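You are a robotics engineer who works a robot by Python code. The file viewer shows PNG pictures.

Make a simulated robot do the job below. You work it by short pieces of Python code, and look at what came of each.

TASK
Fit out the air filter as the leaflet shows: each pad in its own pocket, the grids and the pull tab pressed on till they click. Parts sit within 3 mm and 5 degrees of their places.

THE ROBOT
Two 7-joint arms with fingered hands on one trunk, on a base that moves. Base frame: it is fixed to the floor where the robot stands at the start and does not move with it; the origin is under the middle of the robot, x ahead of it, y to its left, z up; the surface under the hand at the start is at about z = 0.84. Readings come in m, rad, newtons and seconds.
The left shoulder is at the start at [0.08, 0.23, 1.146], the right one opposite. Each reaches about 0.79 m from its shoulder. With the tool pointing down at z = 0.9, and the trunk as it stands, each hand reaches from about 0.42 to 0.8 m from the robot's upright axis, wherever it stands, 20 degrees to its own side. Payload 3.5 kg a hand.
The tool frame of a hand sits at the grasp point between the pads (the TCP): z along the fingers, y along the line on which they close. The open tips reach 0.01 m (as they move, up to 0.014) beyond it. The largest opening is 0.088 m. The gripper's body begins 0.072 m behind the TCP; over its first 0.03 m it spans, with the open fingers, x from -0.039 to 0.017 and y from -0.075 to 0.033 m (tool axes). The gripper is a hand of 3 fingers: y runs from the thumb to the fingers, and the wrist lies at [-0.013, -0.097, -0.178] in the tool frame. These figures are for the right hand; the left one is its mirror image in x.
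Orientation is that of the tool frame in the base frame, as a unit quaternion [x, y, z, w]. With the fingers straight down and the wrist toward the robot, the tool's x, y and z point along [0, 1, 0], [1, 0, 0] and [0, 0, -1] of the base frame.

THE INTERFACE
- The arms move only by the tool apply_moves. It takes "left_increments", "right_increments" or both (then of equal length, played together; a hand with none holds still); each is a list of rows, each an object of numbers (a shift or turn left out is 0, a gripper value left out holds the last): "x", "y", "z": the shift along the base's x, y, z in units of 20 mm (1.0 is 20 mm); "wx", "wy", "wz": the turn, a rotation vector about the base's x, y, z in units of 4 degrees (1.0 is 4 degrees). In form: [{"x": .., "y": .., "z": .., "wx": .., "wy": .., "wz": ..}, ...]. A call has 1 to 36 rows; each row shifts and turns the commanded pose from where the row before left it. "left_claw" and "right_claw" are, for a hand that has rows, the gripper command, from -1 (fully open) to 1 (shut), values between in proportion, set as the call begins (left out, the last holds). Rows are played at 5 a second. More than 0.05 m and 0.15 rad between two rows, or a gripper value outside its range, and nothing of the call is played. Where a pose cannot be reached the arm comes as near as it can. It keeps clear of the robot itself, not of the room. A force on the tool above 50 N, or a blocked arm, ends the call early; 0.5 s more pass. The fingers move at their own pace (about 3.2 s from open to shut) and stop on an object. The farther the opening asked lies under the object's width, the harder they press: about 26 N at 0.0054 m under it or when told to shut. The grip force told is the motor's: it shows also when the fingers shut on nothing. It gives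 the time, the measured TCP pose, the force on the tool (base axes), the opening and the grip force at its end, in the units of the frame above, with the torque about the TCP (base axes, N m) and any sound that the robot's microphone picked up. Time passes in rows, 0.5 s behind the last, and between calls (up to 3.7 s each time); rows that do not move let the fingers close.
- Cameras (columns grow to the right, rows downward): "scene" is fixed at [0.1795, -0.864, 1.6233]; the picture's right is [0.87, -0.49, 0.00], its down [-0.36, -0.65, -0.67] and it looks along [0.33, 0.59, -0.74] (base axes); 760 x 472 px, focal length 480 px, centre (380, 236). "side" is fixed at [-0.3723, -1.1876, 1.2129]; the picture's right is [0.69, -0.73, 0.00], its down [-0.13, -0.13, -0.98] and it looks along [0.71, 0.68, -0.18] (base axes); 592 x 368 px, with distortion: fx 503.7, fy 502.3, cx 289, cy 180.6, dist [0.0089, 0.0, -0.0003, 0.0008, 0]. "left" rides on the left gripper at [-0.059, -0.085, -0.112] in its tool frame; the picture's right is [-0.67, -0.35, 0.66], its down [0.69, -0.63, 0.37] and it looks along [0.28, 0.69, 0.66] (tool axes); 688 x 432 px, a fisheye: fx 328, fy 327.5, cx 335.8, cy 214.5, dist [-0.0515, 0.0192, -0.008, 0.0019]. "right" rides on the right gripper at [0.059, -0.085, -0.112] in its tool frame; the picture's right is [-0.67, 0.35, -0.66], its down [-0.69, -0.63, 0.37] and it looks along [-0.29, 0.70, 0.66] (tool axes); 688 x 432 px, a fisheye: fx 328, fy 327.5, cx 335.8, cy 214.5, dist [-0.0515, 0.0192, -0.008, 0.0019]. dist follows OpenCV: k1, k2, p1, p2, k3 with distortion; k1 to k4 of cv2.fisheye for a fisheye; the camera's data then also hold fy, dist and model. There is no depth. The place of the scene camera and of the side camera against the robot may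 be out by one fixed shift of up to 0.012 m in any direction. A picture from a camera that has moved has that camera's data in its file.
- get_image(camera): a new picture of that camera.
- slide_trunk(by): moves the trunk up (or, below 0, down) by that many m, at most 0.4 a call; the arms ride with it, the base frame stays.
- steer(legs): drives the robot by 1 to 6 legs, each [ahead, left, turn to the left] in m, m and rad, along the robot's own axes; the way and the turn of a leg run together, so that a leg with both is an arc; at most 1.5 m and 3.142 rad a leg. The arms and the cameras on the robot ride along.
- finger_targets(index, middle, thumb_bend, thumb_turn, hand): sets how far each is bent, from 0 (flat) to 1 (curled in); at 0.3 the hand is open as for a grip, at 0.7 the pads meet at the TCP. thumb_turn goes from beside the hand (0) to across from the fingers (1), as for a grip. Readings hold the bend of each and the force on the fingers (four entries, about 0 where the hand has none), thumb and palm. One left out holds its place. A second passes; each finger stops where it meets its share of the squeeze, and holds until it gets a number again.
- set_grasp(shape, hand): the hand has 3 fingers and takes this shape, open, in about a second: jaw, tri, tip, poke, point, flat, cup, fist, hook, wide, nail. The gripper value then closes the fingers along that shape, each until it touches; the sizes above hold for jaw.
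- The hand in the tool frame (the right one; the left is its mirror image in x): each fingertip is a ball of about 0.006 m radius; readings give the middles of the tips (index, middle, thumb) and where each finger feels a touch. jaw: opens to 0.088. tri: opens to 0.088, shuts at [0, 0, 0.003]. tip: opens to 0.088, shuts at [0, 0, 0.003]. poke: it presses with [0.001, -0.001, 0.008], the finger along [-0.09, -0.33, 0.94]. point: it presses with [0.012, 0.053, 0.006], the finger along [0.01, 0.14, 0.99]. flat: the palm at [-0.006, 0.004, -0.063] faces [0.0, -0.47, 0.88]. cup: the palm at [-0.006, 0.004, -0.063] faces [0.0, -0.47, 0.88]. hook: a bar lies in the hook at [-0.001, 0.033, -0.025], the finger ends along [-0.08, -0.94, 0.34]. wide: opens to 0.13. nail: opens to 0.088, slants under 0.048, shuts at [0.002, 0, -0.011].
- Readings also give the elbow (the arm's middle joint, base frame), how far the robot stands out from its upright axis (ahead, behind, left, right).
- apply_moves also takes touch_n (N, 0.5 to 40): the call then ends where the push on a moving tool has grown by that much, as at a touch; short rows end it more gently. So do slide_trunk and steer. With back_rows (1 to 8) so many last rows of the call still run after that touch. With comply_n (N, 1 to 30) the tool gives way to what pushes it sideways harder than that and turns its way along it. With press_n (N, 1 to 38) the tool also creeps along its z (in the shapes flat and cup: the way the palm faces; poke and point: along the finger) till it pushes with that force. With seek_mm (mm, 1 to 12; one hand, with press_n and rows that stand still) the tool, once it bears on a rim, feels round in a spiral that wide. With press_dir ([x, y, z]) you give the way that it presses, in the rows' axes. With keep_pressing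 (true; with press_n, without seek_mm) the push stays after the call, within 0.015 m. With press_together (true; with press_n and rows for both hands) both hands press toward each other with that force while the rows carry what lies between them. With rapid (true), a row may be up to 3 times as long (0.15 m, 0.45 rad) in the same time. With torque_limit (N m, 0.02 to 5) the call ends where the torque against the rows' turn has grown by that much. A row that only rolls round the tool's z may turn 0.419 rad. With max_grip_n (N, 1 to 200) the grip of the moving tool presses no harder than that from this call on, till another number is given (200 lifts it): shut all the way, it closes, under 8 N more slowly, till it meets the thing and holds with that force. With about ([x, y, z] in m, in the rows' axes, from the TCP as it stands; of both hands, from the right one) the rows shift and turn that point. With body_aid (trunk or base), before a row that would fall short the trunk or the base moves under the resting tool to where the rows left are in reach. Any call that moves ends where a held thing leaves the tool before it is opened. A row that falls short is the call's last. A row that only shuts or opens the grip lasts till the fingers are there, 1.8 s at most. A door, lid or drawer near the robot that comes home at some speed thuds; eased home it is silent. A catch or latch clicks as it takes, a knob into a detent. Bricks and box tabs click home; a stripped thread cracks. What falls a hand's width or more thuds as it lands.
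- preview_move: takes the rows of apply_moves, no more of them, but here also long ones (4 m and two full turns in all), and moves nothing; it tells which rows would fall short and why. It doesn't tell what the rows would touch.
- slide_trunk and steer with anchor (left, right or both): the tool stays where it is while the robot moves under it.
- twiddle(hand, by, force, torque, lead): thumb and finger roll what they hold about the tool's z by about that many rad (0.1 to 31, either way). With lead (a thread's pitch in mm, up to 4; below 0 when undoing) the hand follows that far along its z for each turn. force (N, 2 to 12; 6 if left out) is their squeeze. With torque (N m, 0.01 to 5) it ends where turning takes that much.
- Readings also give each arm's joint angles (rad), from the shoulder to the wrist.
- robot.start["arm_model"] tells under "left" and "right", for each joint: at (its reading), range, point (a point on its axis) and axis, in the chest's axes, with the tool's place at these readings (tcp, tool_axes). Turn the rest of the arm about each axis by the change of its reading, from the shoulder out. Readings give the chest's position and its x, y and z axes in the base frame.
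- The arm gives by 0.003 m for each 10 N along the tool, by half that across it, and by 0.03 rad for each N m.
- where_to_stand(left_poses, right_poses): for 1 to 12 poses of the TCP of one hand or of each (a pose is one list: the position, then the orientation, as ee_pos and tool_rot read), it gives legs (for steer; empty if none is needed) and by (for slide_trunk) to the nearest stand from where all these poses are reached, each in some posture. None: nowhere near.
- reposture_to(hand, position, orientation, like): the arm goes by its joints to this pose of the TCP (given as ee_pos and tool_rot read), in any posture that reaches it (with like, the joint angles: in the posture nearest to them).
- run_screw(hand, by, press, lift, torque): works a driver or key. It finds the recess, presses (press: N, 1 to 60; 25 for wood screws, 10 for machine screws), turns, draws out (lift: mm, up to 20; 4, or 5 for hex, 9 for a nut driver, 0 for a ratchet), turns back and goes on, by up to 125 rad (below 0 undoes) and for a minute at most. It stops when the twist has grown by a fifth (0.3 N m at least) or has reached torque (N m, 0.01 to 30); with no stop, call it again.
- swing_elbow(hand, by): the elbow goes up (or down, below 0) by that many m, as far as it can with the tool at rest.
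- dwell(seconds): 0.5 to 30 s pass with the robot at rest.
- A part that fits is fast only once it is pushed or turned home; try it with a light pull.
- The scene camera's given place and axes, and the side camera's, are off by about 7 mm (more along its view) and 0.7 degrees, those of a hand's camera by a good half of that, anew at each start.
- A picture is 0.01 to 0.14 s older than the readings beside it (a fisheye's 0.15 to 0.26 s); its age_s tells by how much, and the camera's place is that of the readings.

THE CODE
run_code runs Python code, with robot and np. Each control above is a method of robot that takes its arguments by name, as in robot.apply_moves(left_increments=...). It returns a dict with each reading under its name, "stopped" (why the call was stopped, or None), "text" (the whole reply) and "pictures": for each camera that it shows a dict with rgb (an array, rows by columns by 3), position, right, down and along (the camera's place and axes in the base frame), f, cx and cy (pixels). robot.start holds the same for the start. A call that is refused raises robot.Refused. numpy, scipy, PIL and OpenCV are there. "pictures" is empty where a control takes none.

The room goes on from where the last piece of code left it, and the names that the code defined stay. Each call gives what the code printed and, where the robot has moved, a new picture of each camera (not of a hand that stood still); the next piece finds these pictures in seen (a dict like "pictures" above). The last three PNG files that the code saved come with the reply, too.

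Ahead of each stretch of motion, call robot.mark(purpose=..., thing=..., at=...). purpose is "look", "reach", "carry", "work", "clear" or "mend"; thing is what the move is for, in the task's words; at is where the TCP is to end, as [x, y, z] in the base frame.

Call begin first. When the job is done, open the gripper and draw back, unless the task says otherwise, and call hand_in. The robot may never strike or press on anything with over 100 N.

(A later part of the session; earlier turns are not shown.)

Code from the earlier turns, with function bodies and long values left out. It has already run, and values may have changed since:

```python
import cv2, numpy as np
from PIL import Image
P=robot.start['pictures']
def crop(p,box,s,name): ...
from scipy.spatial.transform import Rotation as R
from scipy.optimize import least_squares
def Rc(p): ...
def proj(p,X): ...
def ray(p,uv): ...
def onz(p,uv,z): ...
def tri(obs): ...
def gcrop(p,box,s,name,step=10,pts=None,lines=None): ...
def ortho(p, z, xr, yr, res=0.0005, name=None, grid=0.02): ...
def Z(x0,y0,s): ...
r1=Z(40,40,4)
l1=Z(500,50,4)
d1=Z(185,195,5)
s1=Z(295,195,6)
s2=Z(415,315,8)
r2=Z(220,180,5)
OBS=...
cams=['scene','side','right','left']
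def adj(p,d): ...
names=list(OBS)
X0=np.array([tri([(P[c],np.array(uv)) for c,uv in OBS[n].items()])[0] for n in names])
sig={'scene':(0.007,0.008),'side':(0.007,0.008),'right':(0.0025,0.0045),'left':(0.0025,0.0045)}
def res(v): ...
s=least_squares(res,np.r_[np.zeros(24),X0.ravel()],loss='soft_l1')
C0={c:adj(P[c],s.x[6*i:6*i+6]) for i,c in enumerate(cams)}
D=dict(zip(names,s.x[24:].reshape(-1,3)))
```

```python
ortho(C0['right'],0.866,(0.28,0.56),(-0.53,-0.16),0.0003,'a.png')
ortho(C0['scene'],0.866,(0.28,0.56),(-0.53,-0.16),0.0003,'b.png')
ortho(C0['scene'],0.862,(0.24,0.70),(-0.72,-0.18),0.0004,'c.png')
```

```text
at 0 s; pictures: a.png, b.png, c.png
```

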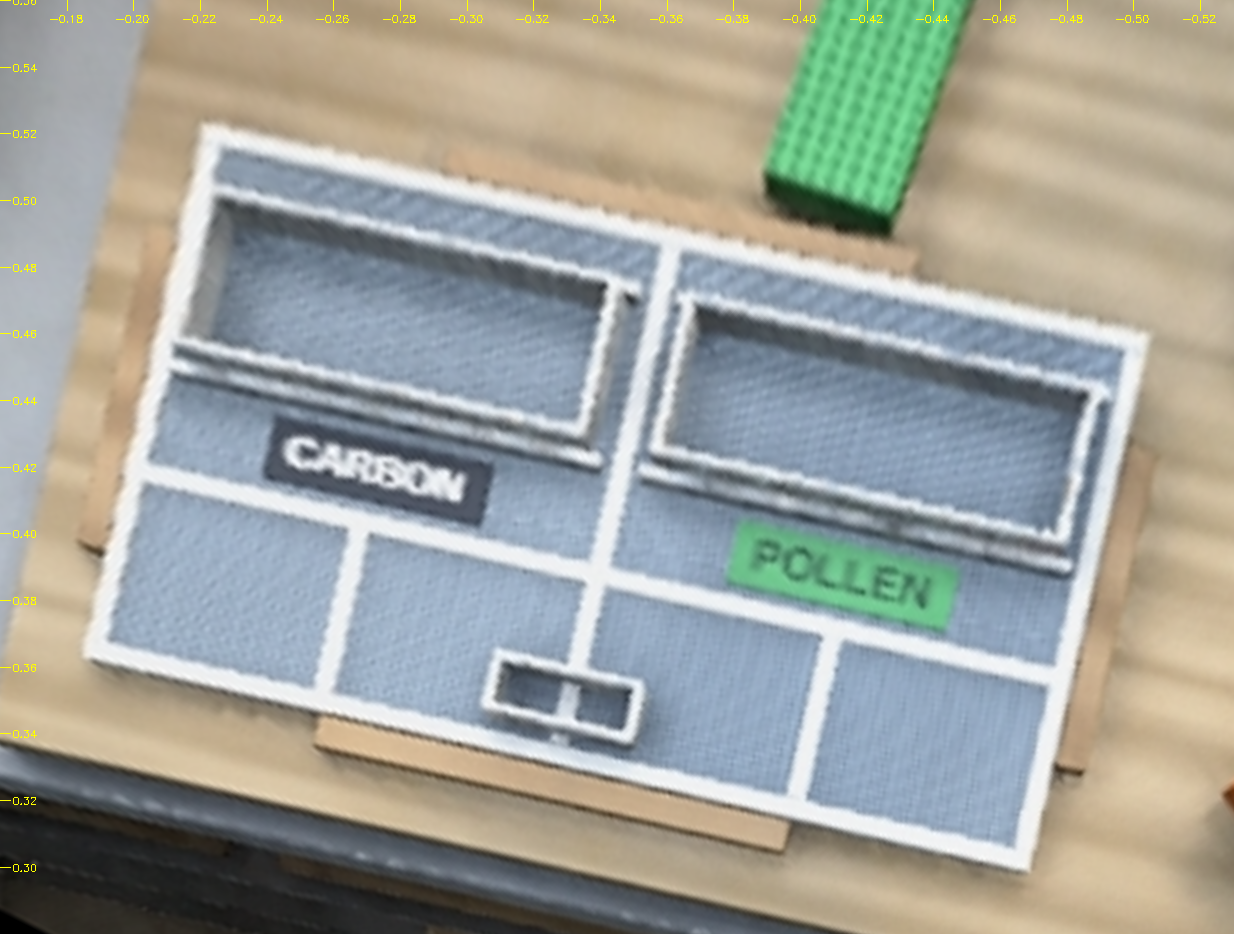

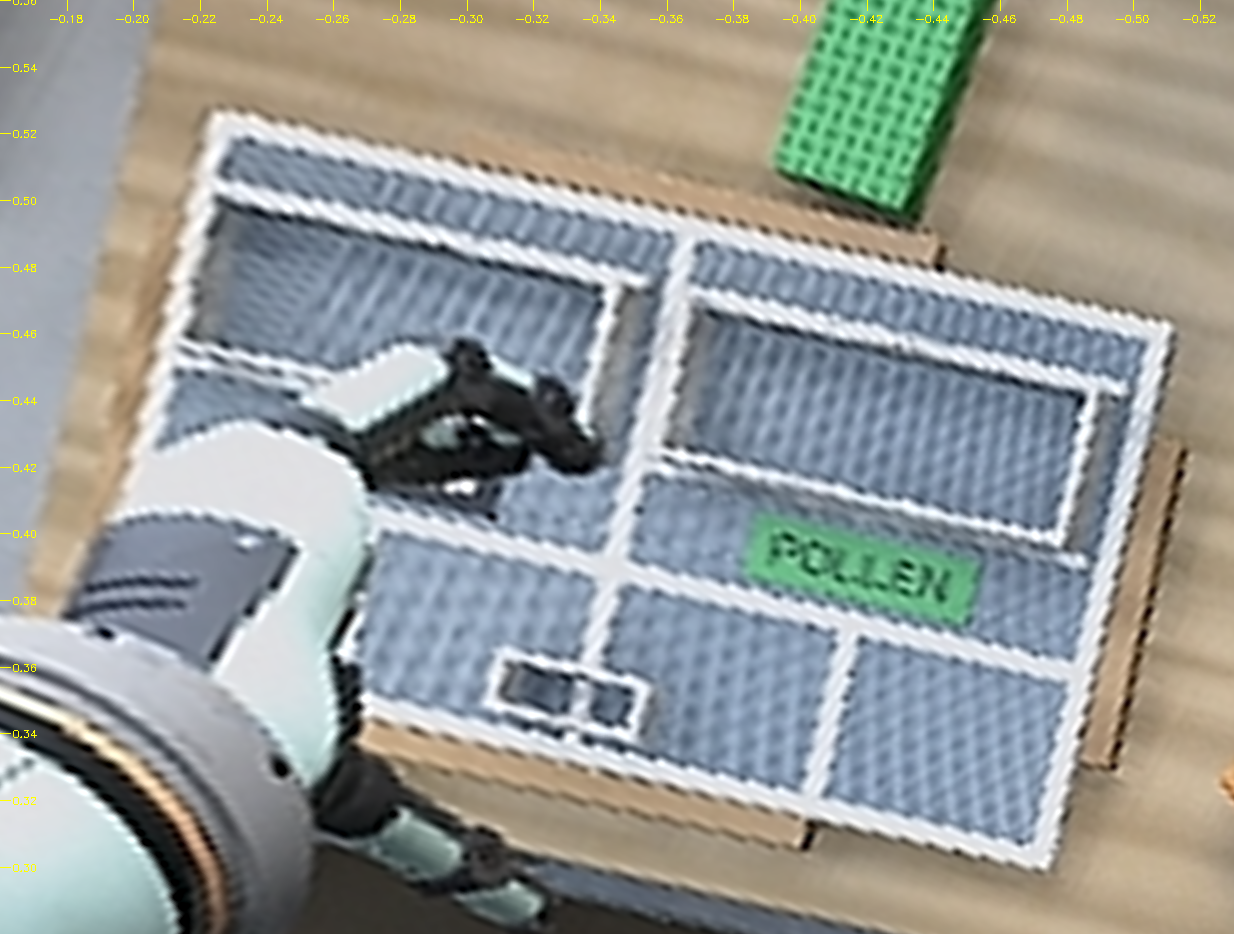

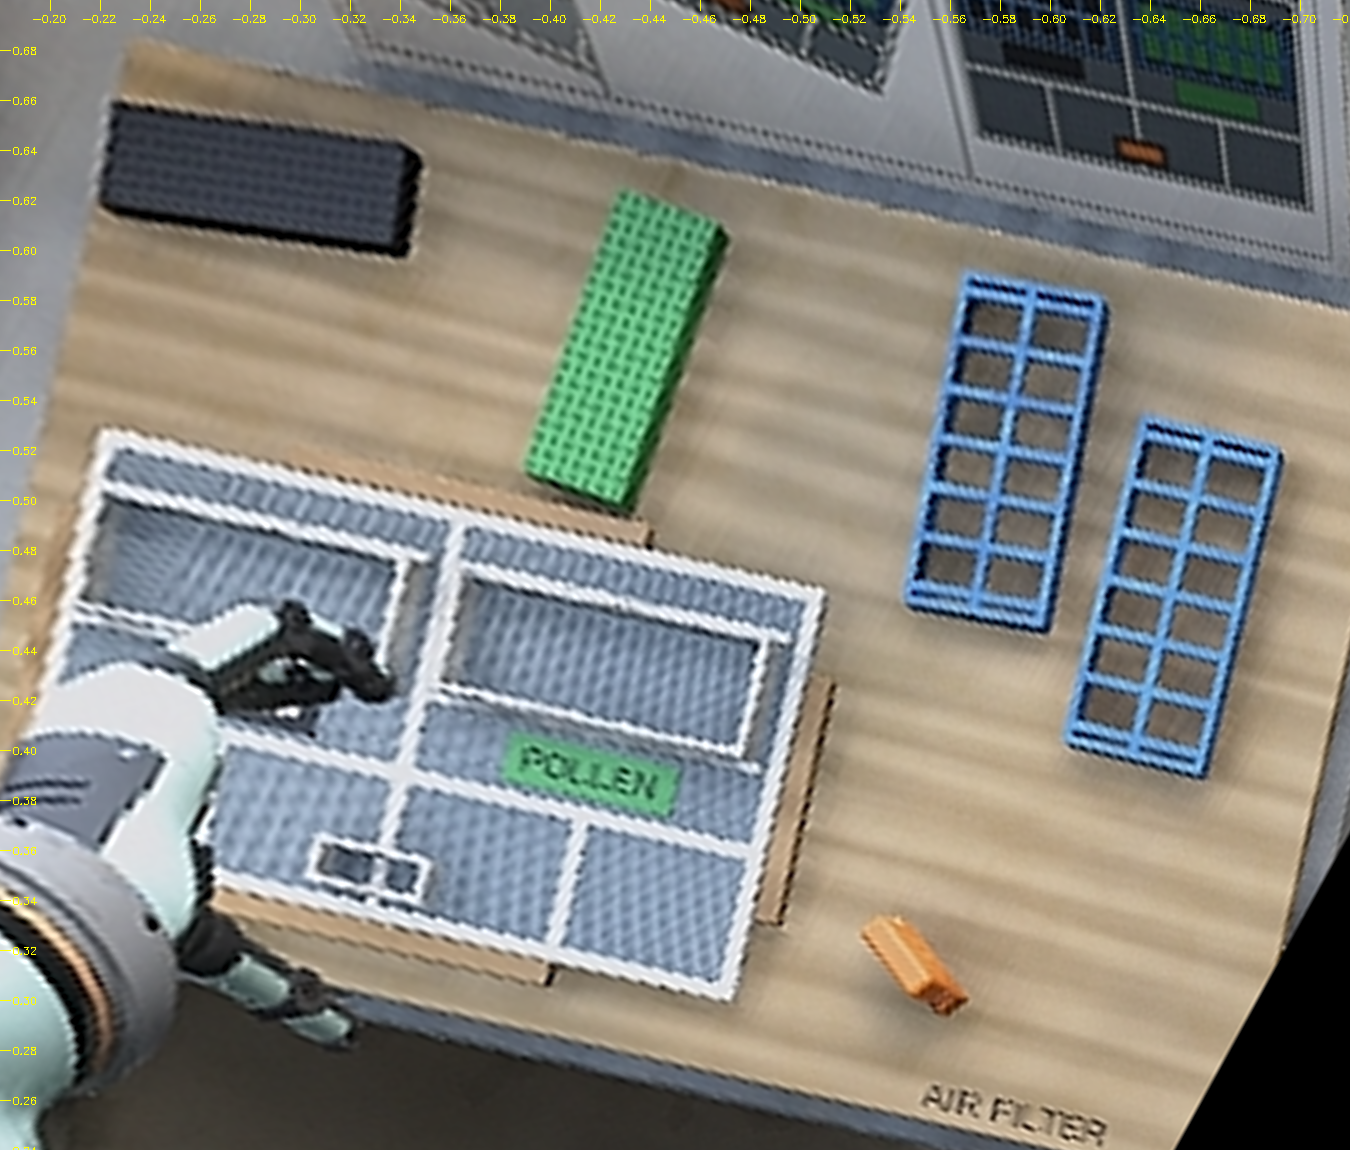

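```python
R0=R.from_matrix(np.array([[0,1,0],[1,0,0],[0,0,-1.]]).T)
def Ry(yaw): return R.from_euler('z',yaw,degrees=True)*R0
ST=robot.start
def pose(s=None):
    s=s or ST
    return np.array(s['right_ee_pos'],float),R.from_quat(s['right_tool_rot'])
def row(dp,dr):
    w=np.degrees(dr)/4;d=np.array(dp)/0.02
    return dict(x=float(d[0]),y=float(d[1]),z=float(d[2]),wx=float(w[0]),wy=float(w[1]),wz=float(w[2]))
def rows_from(poses,start=None):
    p,r=start or pose();out=[]
    for q,s in poses:
        out.append(row(np.array(q)-p,(s*r.inv()).as_rotvec()));p,r=np.array(q),s
    return out
route=[((0.631,-0.280,0.92),-8),((0.631,-0.280,0.865),-8),((0.631,-0.280,0.90),-8),((0.467,-0.279,0.90),-12.6),((0.467,-0.279,0.878),-12.6),((0.467,-0.279,0.92),-12.6),
((0.5626,-0.428,0.92),71),((0.5626,-0.428,0.865),71),((0.5626,-0.428,0.91),71),((0.435,-0.423,0.91),-12.6),((0.435,-0.423,0.878),-12.6),((0.435,-0.423,0.92),-12.6),
((0.521,-0.581,0.92),79),((0.521,-0.581,0.865),79),((0.521,-0.581,0.92),79),((0.467,-0.279,0.91),-12.6),
((0.463,-0.648,0.92),77),((0.463,-0.648,0.865),77),((0.463,-0.648,0.92),77),((0.435,-0.423,0.91),-12.6),
((0.315,-0.55,0.93),-50),((0.315,-0.55,0.88),-50),((0.315,-0.55,0.93),-50),((0.351,-0.33,0.93),-12.6),((0.351,-0.33,0.885),-12.6)]
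pv=robot.preview_move(right_increments=rows_from([(p,Ry(y)) for p,y in route]))
print(pv['text'])
print(robot.start['arm_model']['right'])
```

```text
right hand would fall short: row 13, 14, 15, 17, 18, 19, 20, 24, 25 (row 13: the arm is stretched; short by 0.018 m and 0.14 rad; the last pose is in reach with the trunk moved by 0.05 m; with body_aid the robot looks for a place from which the rows are in reach)
right fingertips at the last pose, as now bent (base frame): [[0.399, -0.335, 0.884], [0.397, -0.349, 0.883], [0.301, -0.318, 0.885]]
{'at': [1.7106, 2.56476, -1.40028, 2.27224, 2.23524, -1.18473, 0.43424], 'range': [[-1.15192, 2.96706], [-0.40143, 2.56563], [-2.56563, 2.56563], [0.03491, 2.51327], [-2.86234, 2.86234], [-2.86234, 2.86234], [-3.00197, 3.00197]], 'point': [[0.0374, -0.1713, 0.0011], [0.057, -0.2319, 0.023], [-0.0003, -0.3006, 0.0358], [-0.1129, -0.4759, 0.0787], [-0.0253, -0.4939, 0.1133], [0.162, -0.4759, 0.1623], [0.2022, -0.476, 0.1248]], 'axis': [[-0.0009, -0.9549, 0.297], [0.1412, -0.2941, -0.9453], [-0.6339, -0.7603, 0.1419], [-0.2682, 0.3882, 0.8817], [0.9632, 0.0927, 0.2522], [0.614, -0.786, -0.0729], [0.7315, -0.0017, -0.6819]], 'slides': [False, False, False, False, False, False, False], 'tcp': [0.2883, -0.4636, 0.004], 'tool_axes': [[0.0004, 1.0, -0.0022], [0.9848, 0.0, 0.1738], [0.1738, -0.0022, -0.9848]]}
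at 0 s; pictures: scene, side
```

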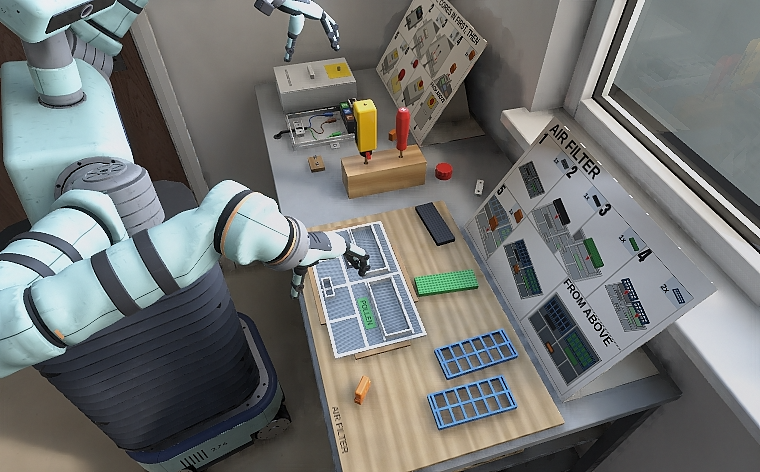

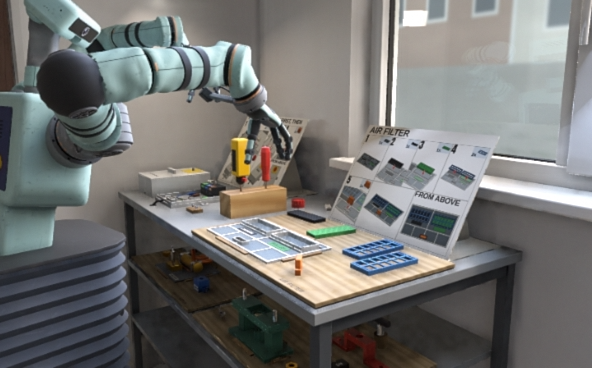

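```python
from scipy.ndimage import map_coordinates, gaussian_filter1d
def F2W(F,a,b,z):
    # F=(x,y,yawdeg); a along yaw (ahead), b to the left
    c,s=np.cos(np.radians(F[2])),np.sin(np.radians(F[2]))
    a,b,z=np.broadcast_arrays(np.array(a,float),np.array(b,float),np.array(z,float))
    return np.stack([F[0]+c*a-s*b,F[1]+s*a+c*b,z],-1)
def orthoF(p,F,z,ar,br,res=0.0002,name=None,grid=0.01,rects=()):
    As=np.arange(ar[1],ar[0],-res);Bs=np.arange(br[1],br[0],-res)
    B,A=np.meshgrid(Bs,As)
    uv=proj(p,F2W(F,A.ravel(),B.ravel(),z)).astype(np.float32)
    o=cv2.remap(p['rgb'],uv[:,0].reshape(A.shape),uv[:,1].reshape(A.shape),cv2.INTER_CUBIC)
    c=o.copy()
    for y in np.arange(np.ceil(br[0]/grid)*grid,br[1],grid):
        a=int(round((br[1]-y)/res));cv2.line(c,(a,0),(a,10),(255,255,0),1);cv2.putText(c,'%d'%round(y*1000),(a-10,22),0,0.35,(255,255,0),1)
    for x in np.arange(np.ceil(ar[0]/grid)*grid,ar[1],grid):
        a=int(round((ar[1]-x)/res));cv2.line(c,(0,a),(10,a),(255,255,0),1);cv2.putText(c,'%d'%round(x*1000),(12,a+4),0,0.35,(255,255,0),1)
    for (a0,a1,b0,b1) in rects:
        cv2.rectangle(c,(int(round((br[1]-b1)/res)),int(round((ar[1]-a1)/res))),(int(round((br[1]-b0)/res)),int(round((ar[1]-a0)/res))),(255,0,0),1)
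    if name: Image.fromarray(c).save(name)
    return c
FR0=(0.4162,-0.3435,-12.68)
ims=[orthoF(C0[c],FR0,0.8665,(-0.0,0.09),(-0.155,0.155),0.00022) for c in('right','scene','left')]
Image.fromarray(np.vstack(ims)).save('a.png')
gcrop(P['side'],(228,212,338,282),12,'b.png',10)
gcrop(P['scene'],(340,365,390,415),16,'c.png',10)
```

```text
at 0 s; pictures: a.png, b.png, c.png
```

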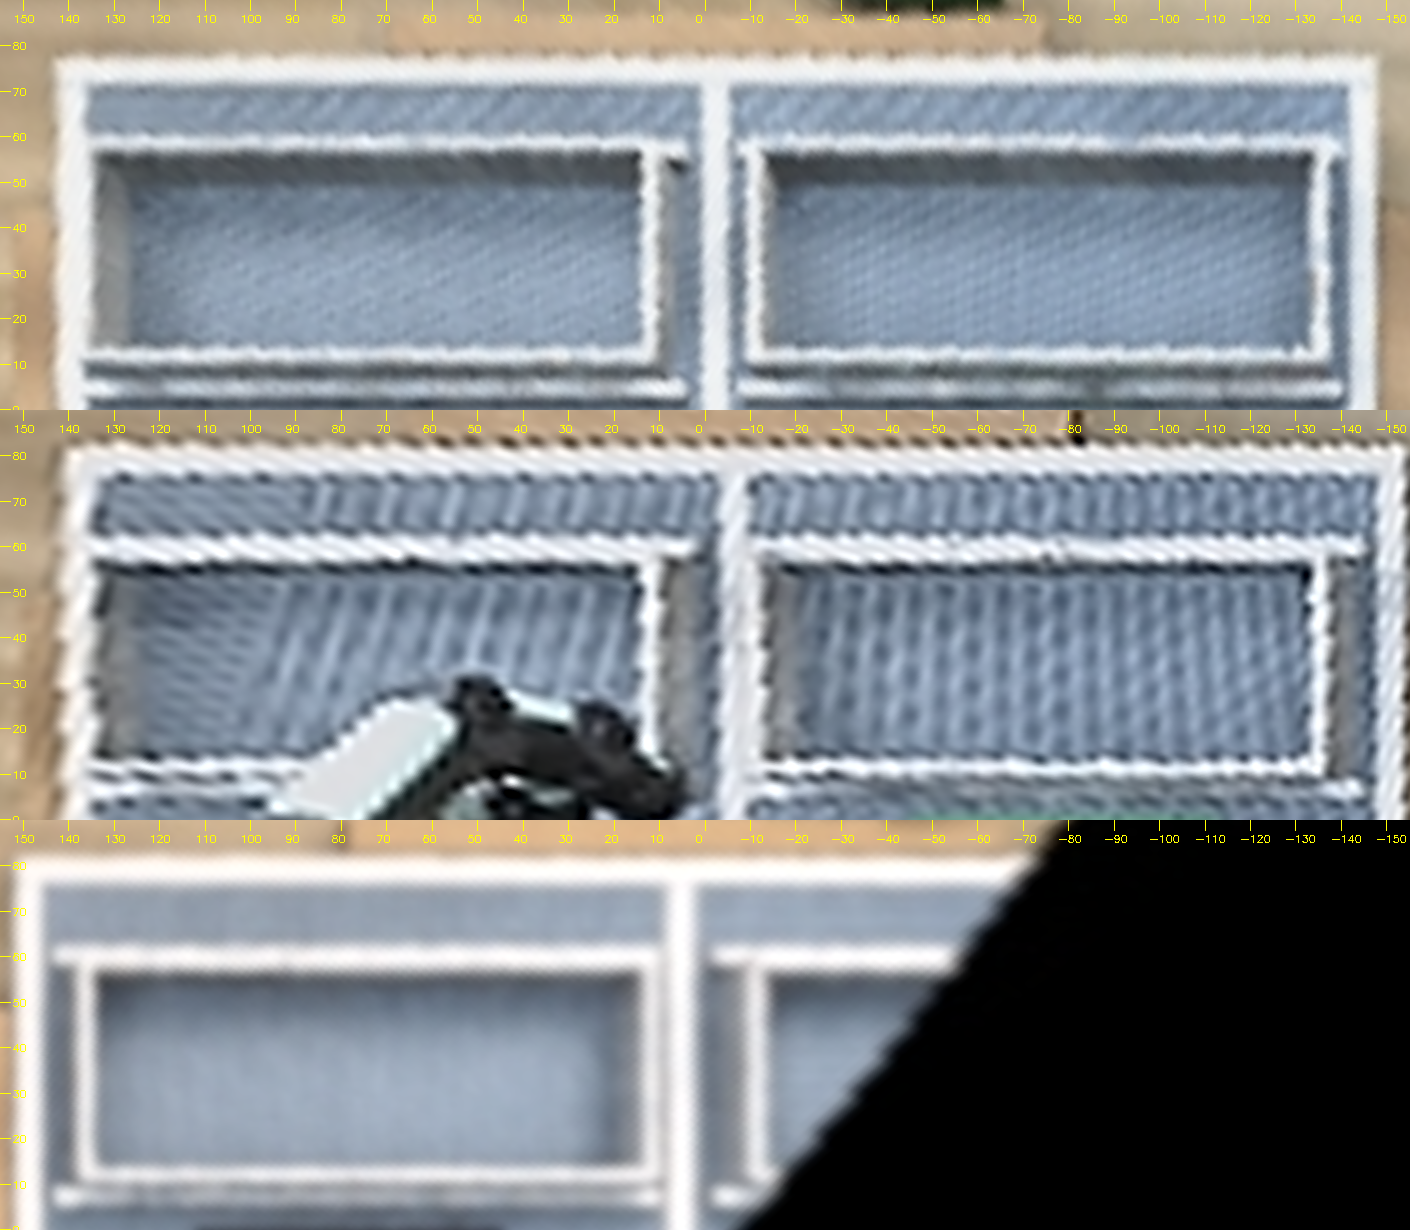

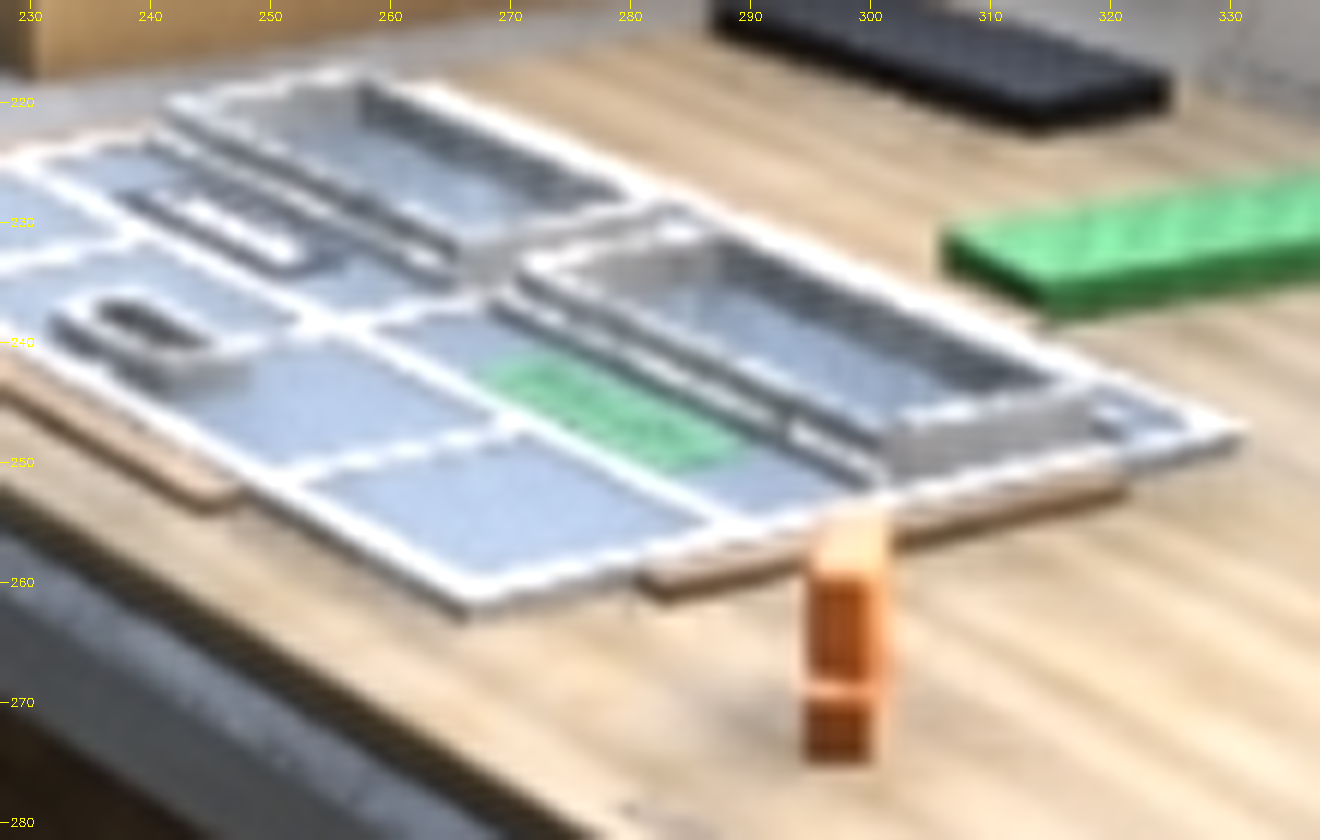

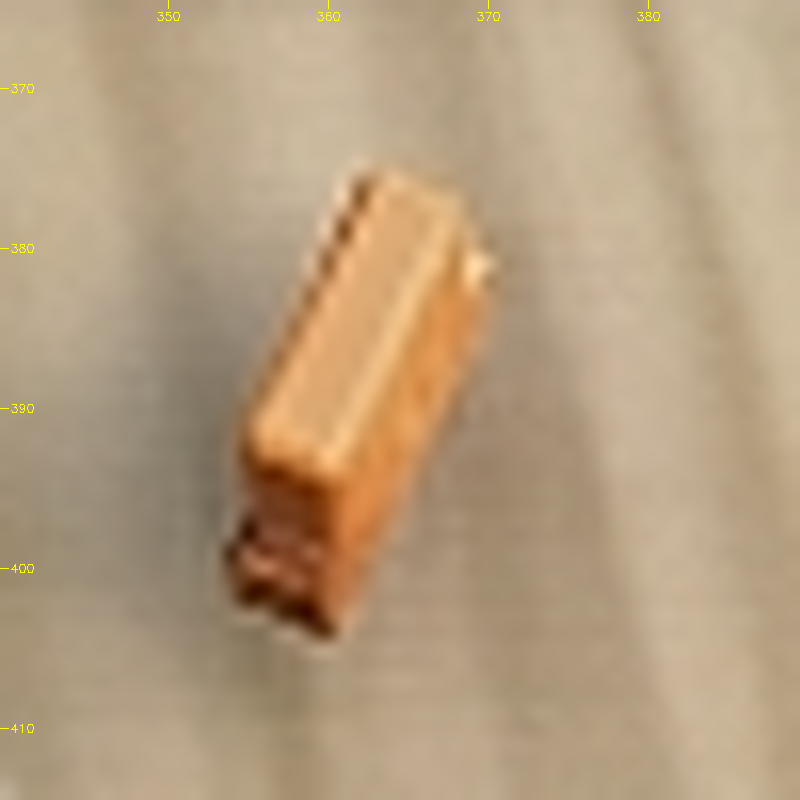

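```python
def mk(gy,ry):
    return [((0.631,-0.280,0.92),-8),((0.631,-0.280,0.865),-8),((0.631,-0.280,0.90),-8),((0.467,-0.279,0.90),-12.6),((0.467,-0.279,0.878),-12.6),((0.467,-0.279,0.92),-12.6),
((0.5626,-0.428,0.92),gy),((0.5626,-0.428,0.865),gy),((0.5626,-0.428,0.91),gy),((0.435,-0.423,0.91),-12.6),((0.435,-0.423,0.878),-12.6),((0.435,-0.423,0.92),-12.6),
((0.521,-0.581,0.92),ry),((0.521,-0.581,0.865),ry),((0.521,-0.581,0.92),ry),((0.467,-0.279,0.91),-12.6),((0.467,-0.279,0.87),-12.6),
((0.463,-0.648,0.92),ry-2),((0.463,-0.648,0.865),ry-2),((0.463,-0.648,0.92),ry-2),((0.435,-0.423,0.91),-12.6),((0.435,-0.423,0.87),-12.6),
((0.315,-0.55,0.93),-50),((0.315,-0.55,0.88),-50),((0.315,-0.55,0.93),-50),((0.351,-0.33,0.92),-12.6),((0.351,-0.33,0.885),-12.6)]
for gy,ry in((71,-101),(-109,-101)):
    pv=robot.preview_move(right_increments=rows_from([(p,Ry(y)) for p,y in mk(gy,ry)]))
    print(pv['text'])
rt=mk(71,-101)
print(robot.where_to_stand(right_poses=[list(rt[i][0])+Ry(rt[i][1]).as_quat().tolist() for i in (1,4,7,10,13,18,23,25,26)])['text'])
```

```text
right hand would fall short: row 26, 27 (row 26: joint 2, 4 at its end (1 is at the shoulder); short by 0.101 m and 0.297 rad; the last pose is in reach with the trunk moved by 0.05 m; with body_aid the robot looks for a place from which the rows are in reach)
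right fingertips at the last pose, as now bent (base frame): [[0.399, -0.335, 0.884], [0.397, -0.349, 0.883], [0.301, -0.318, 0.885]]
right hand would fall short: row 26, 27 (row 26: joint 2, 4 at its end (1 is at the shoulder); short by 0.101 m and 0.297 rad; the last pose is in reach with the trunk moved by 0.05 m; with body_aid the robot looks for a place from which the rows are in reach)
right fingertips at the last pose, as now bent (base frame): [[0.399, -0.335, 0.884], [0.397, -0.349, 0.883], [0.301, -0.318, 0.885]]
legs: [[0.075, 0.075, 0.0]]
by: -0.2
at 0 s; pictures: scene, side
```

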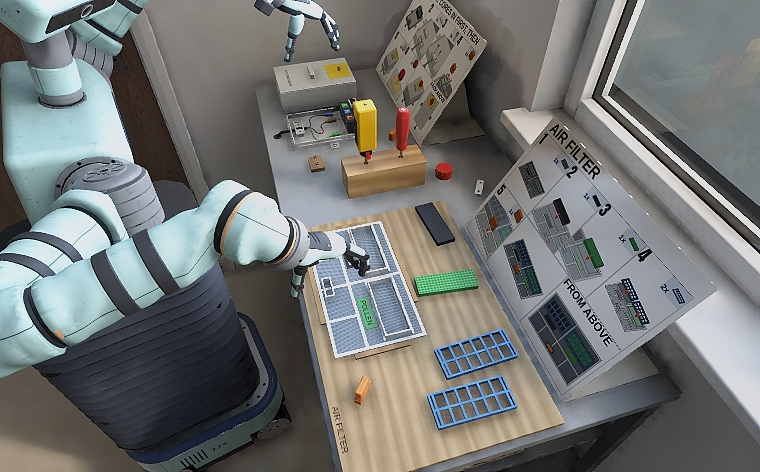

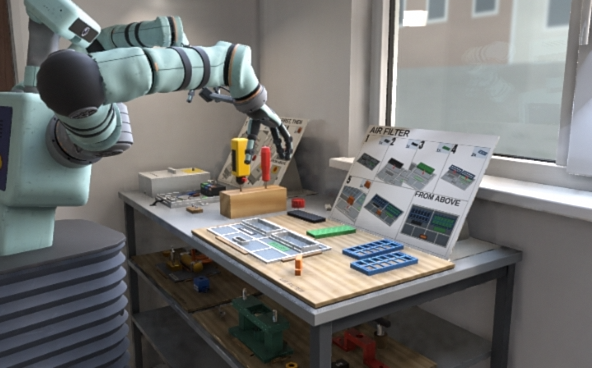

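```python
from scipy.spatial.transform import Slerp
LOG=[]
def show(s):
    p,r=pose(s); e=(r*R0.inv()).as_euler('xyz',degrees=True)
    print('t',s['time'],'pos',p,'rpy',np.round(e,2),'F',s['right_ft_force'],'T',s['right_wrist_torque'],'w',s['right_grip_width'],'gf',s['right_finger_force'],'stopped',s['stopped'])
    print('  tips',s['right_fingertips'],'ff',s['right_finger forces'])
    for l in s['text'].split('\n'):
        if not l.startswith(('left_','right_','time','trunk','robot x','stands','chest')): print('  >',l)
def mv(rows,**k):
    global ST
    s=robot.apply_moves(right_increments=rows,**k);ST=s;LOG.append(s);show(s);return s
def ease(n,a=0.3):
    t=(np.arange(n)+.5)/n;v=np.minimum(1,np.minimum(t,1-t)/a);v=np.sin(v*np.pi/2)
    c=np.cumsum(v);return c/c[-1]
def bez(ctrl,rot,n,rspan=(0,1),start=None):
    p0,r0=start or pose();pts=np.array([p0]+[np.array(c,float) for c in ctrl])
    def B(t):
        q=pts.copy()
        while len(q)>1:q=(1-t)*q[:-1]+t*q[1:]
        return q[0]
    T=np.linspace(0,1,400);Q=np.array([B(t) for t in T]);L=np.r_[0,np.cumsum(np.linalg.norm(np.diff(Q,axis=0),axis=1))]+1e-12*T
    sl=Slerp([0,1],R.concatenate([r0,rot]));out=[]
    for i,u in enumerate(ease(n)):
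        t=np.interp(u*L[-1],L,T);w=np.clip(((i+1)/n-rspan[0])/(rspan[1]-rspan[0]),0,1);w=0.5*w+0.5*w*w*(3-2*w)
        out.append((B(t),sl(w)))
    rows=rows_from(out,(p0,r0))
    ms=max(np.linalg.norm([r['x'],r['y'],r['z']])*.02 for r in rows);mr=max(np.radians(np.linalg.norm([r['wx'],r['wy'],r['wz']])*4) for r in rows)
    assert ms<0.05 and mr<0.15,(ms,mr)
    return rows
claw=lambda w:1-2*w/0.088
robot.mark(purpose='reach',thing='black carbon pad',at=[0.631,-0.280,0.865])
s=mv(bez([(0.60,-0.295,1.0),(0.631,-0.280,0.905)],Ry(-8.2),14),right_claw=claw(0.058))
print(s['text'])
```

```text
t 4.0 pos [ 0.6301 -0.279   0.9068] rpy [-0.17  0.15 -7.87] F [0.3, 0.1, -0.4] T [0.02, 0.0, 0.02] w 0.0596 gf 0.0 stopped None
  tips [[0.0045, 0.0339, 0.0039], [-0.0089, 0.0354, 0.0019], [0.0003, -0.0354, 0.0019]] ff [0.0, 0.1, 0.0, 0.1, 0.0, 0.1]
  > right joints allow a turn about the tool's z of: [1.745, -1.745]
time: 4.0
left_ee_pos: [0.4883, -0.0297, 1.1785]
left_tool_rot: [0.707, 0.707, 0.0, -0.001]
left_ft_force: [-0.5, 0.4, 0.2]
left_wrist_torque: [-0.01, 0.0, -0.04]
left_grip_width: 0.0876
left_finger_force: 0.1
left_shape: jaw
left_bend: [0.3, 0.3, 0.3, 0.97]
left_finger forces: [0.0, 0.0, 0.0, 0.0, 0.0, 0.1]
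left_fingertips: [[-0.0048, 0.0491, 0.0019], [0.0094, 0.0499, 0.0029], [0.0003, -0.0501, 0.0008]]
left_joint angles: [2.356, 0.719, -1.443, 1.618, 2.161, -1.799, 1.979]
left_elbow: [0.3169, 0.2611, 1.3337]
right_ee_pos: [0.6301, -0.279, 0.9068]
right_tool_rot: [0.754, 0.657, -0.002, 0.0]
right_ft_force: [0.3, 0.1, -0.4]
right_wrist_torque: [0.02, 0.0, 0.02]
right_grip_width: 0.0596
right_finger_force: 0.0
right_shape: jaw
right_bend: [0.44, 0.44, 0.43, 0.99]
right_finger forces: [0.0, 0.1, 0.0, 0.1, 0.0, 0.1]
right_fingertips: [[0.0045, 0.0339, 0.0039], [-0.0089, 0.0354, 0.0019], [0.0003, -0.0354, 0.0019]]
right_joint angles: [1.468, 1.182, -1.36, 1.607, 1.367, -1.189, 1.421]
right_elbow: [0.3012, -0.4435, 1.1417]
right joints allow a turn about the tool's z of: [1.745, -1.745]
trunk travel left (down, up): [-0.2, 0.254]
robot x, y, heading: [-0.0007, 0.0005, 0.002]
stands out: [0.688, 0.23, 0.316, 0.518]
chest position: [0.0254, -0.0011, 1.1223]
chest axes: [[0.9848, 0.0002, -0.1738], [0.0, 1.0, 0.0011], [0.1738, -0.0011, 0.9848]]
at 4 s; pictures: scene, right, side
```

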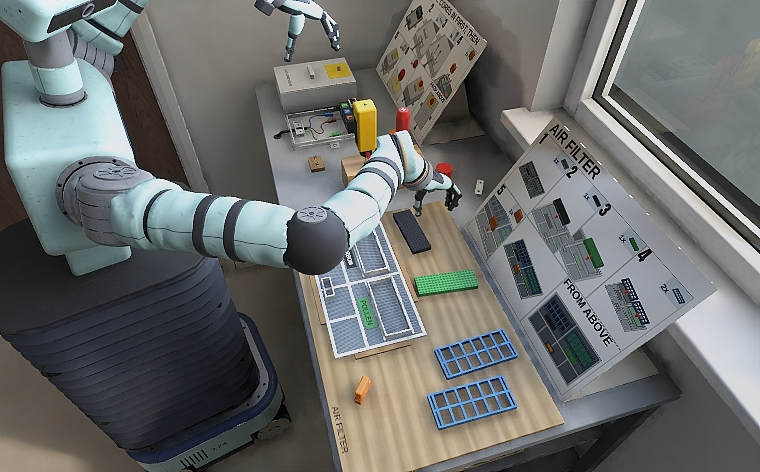

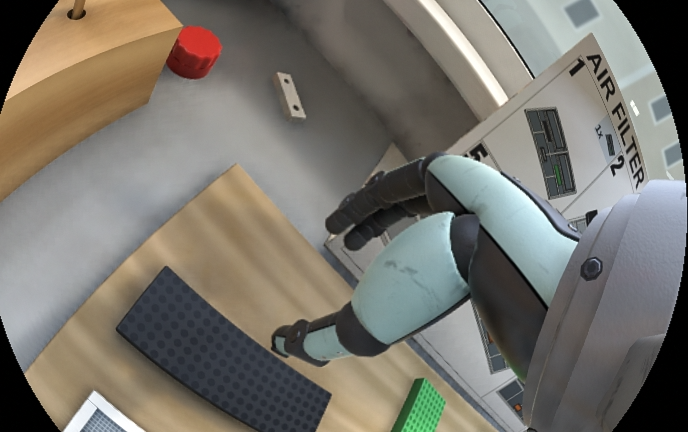

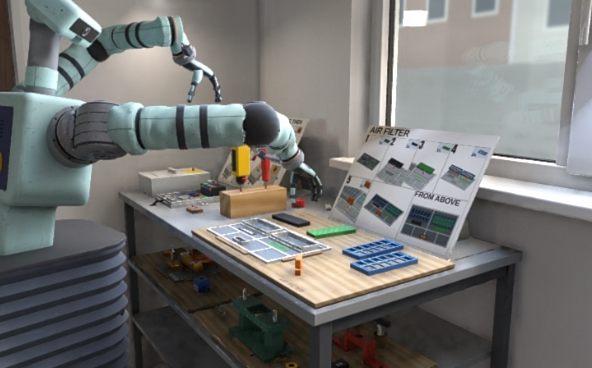

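```python
V1=dict(seen);S1=ST
print({k:v for k,v in V1['right'].items() if k!='rgb'})
dsc=s_adj=None
CAL={c:least_squares(res,np.r_[np.zeros(24),X0.ravel()],loss='soft_l1').x[6*i:6*i+6] for i,c in enumerate(cams[:2])}
g=robot.get_image(camera='scene');print(g.keys())
ortho(adj(V1['scene'],CAL['scene']),0.8615,(0.24,0.70),(-0.72,-0.18),0.0005,'a.png')
ortho(V1['right'],0.8615,(0.49,0.72),(-0.48,-0.17),0.00025,'b.png')
gcrop(V1['right'],(40,140,460,432),3,'c.png',20)
```

```text
{'position': array([ 0.5523, -0.21  ,  1.0193]), 'right': array([ 0.256 , -0.7102,  0.6558]), 'down': array([-0.7188, -0.5934, -0.3621]), 'along': array([ 0.6463, -0.3787, -0.6625]), 'f': 328.0, 'cx': 335.8, 'cy': 214.5, 'fy': 327.5, 'dist': array([-0.0515,  0.0192, -0.008 ,  0.0019]), 'model': 'fisheye', 'age_s': 0.253}
dict_keys(['stopped', 'text', 'taken', 'pictures'])
at 4 s; pictures: a.png, b.png, c.png
```

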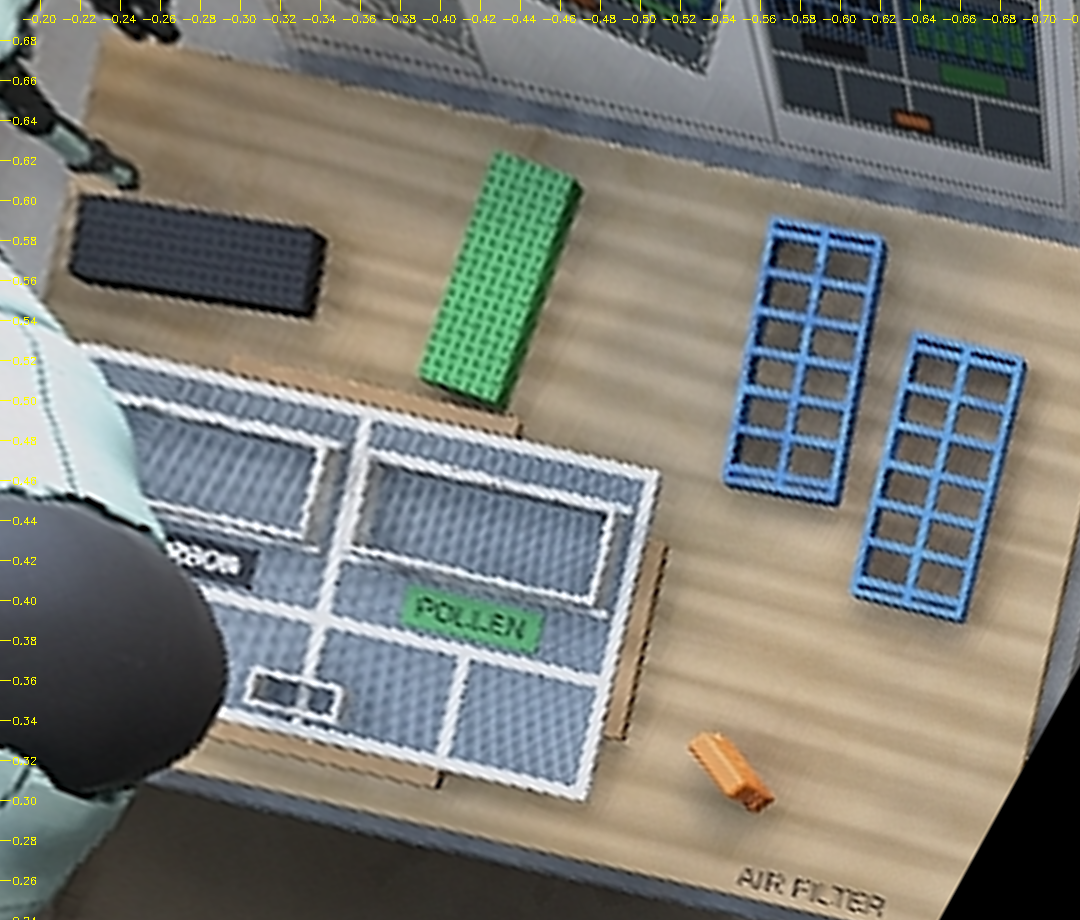

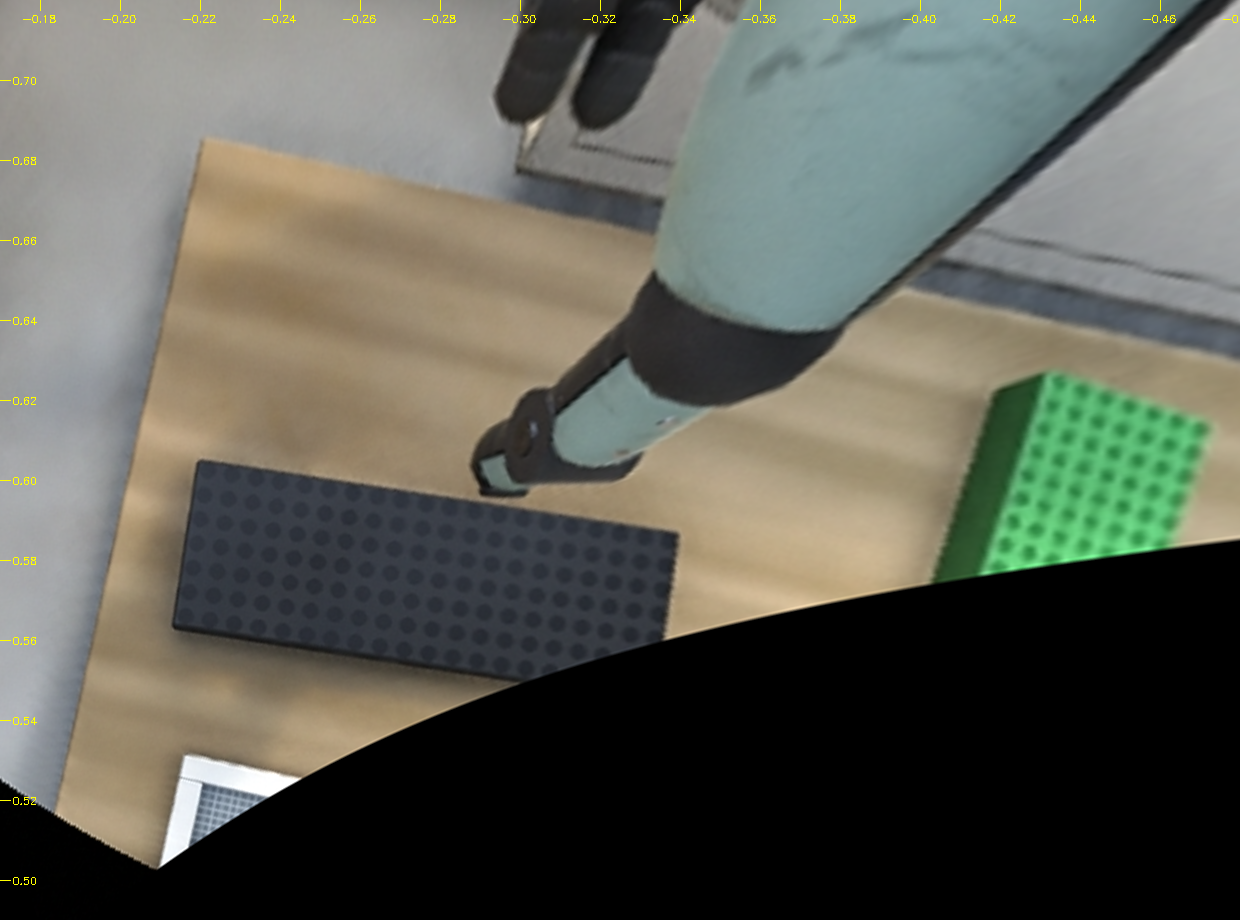

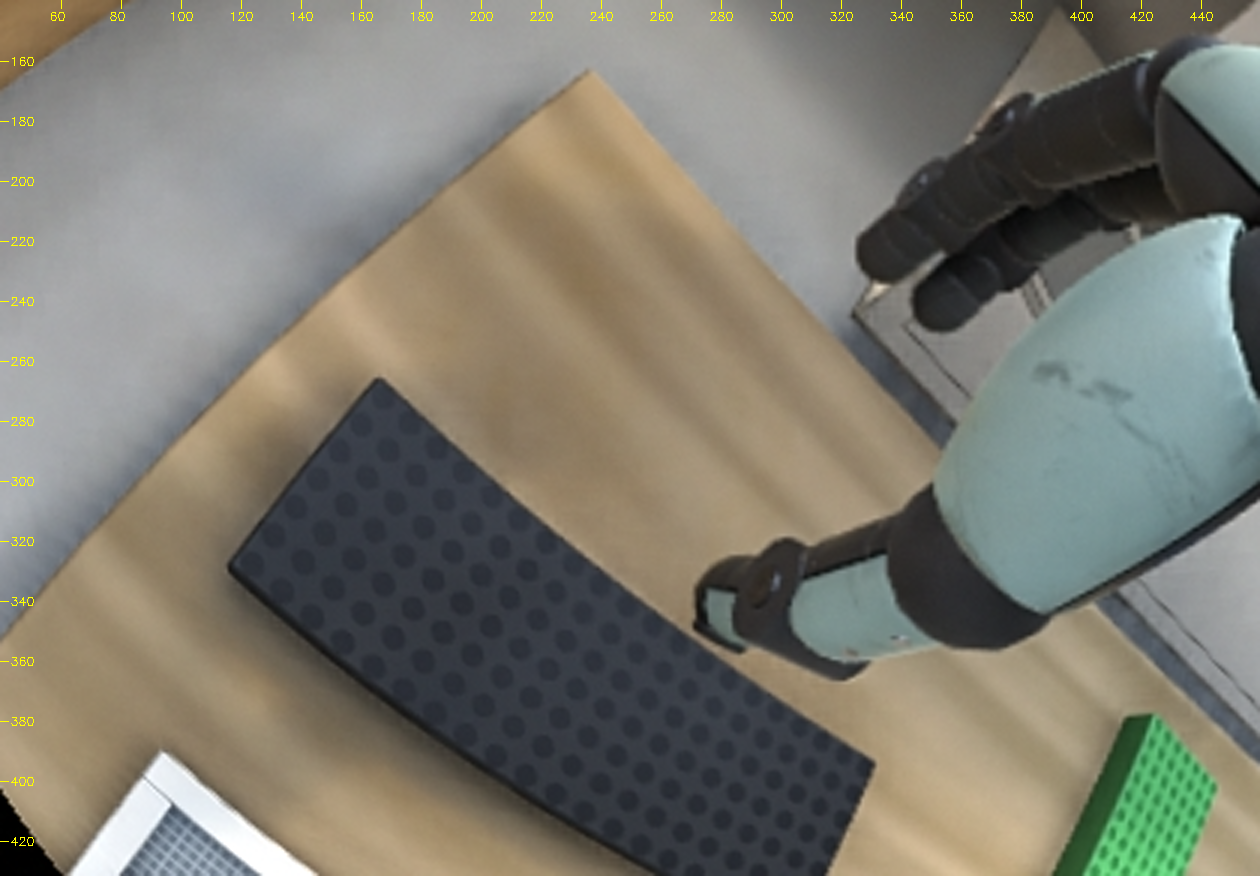

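```python
VIEWS={'scene':('scene',P['scene']),'side':('side',P['side']),'left':('left',P['left']),'right':('right',P['right']),'r1':('right',V1['right'])}
def adjc(p,d):
    M=Rc(p).T
    return adj(p,np.r_[M@d[:3],M@d[3:6]])
q=Z(40,140,3)
OBS['FL']['r1']=q(162,751);OBS['B_FL']['r1']=q(591,70);OBS['g2']['r1']=q(1155,713);OBS['g3']['r1']=q(1219,785)
OBS['n1']={'r1':q(232,563)};OBS['n2']={'r1':q(380,377)};OBS['n3']={'r1':q(876,763)}
gcrop(V1['scene'],(380,175,480,265),11,'a.png',10)
gcrop(V1['side'],(262,175,362,245),11,'b.png',10)
p,r=pose(S1)
for t in S1['right_fingertips']:
    w=p+r.apply(t);print(w,proj(V1['right'],w),proj(C0['scene'],w),proj(C0['side'],w))
print(q(885,252),q(943,302))
p,r=pose(robot.start)
for t in robot.start['right_fingertips']:
    w=p+r.apply(t);print(w,proj(P['right'],w),proj(C0['scene'],w),proj(C0['side'],w))
print(r2(624,128),r2(708,222))
```

```text
[ 0.6643 -0.2792  0.9028] [[338.423 219.622]] [[448.4641 202.4579]] [[313.1263 197.8635]]
[ 0.6639 -0.2927  0.9048] [[358.0927 233.1711]] [[452.0155 205.6593]] [[316.6876 197.8864]]
[ 0.5951 -0.2739  0.905 ] [[290.5753 331.9851]] [[419.9286 211.1932]] [[294.8193 200.8976]]
(334.6666666666667, 223.66666666666669) (354.0, 240.33333333333331)
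[ 0.3604 -0.4619  1.0722] [[352.8119 202.4054]] [[359.1995 264.411 ]] [[282.8707 154.9123]]
[ 0.36   -0.4755  1.0707] [[366.1371 220.1279]] [[363.2914 271.5943]] [[287.4574 156.2583]]
[ 0.2604 -0.4666  1.0724] [[279.9473 364.941 ]] [[296.6768 293.818 ]] [[248.0698 160.2576]]
(344.4, 205.2) (361.2, 224.0)
at 4 s; pictures: a.png, b.png
```

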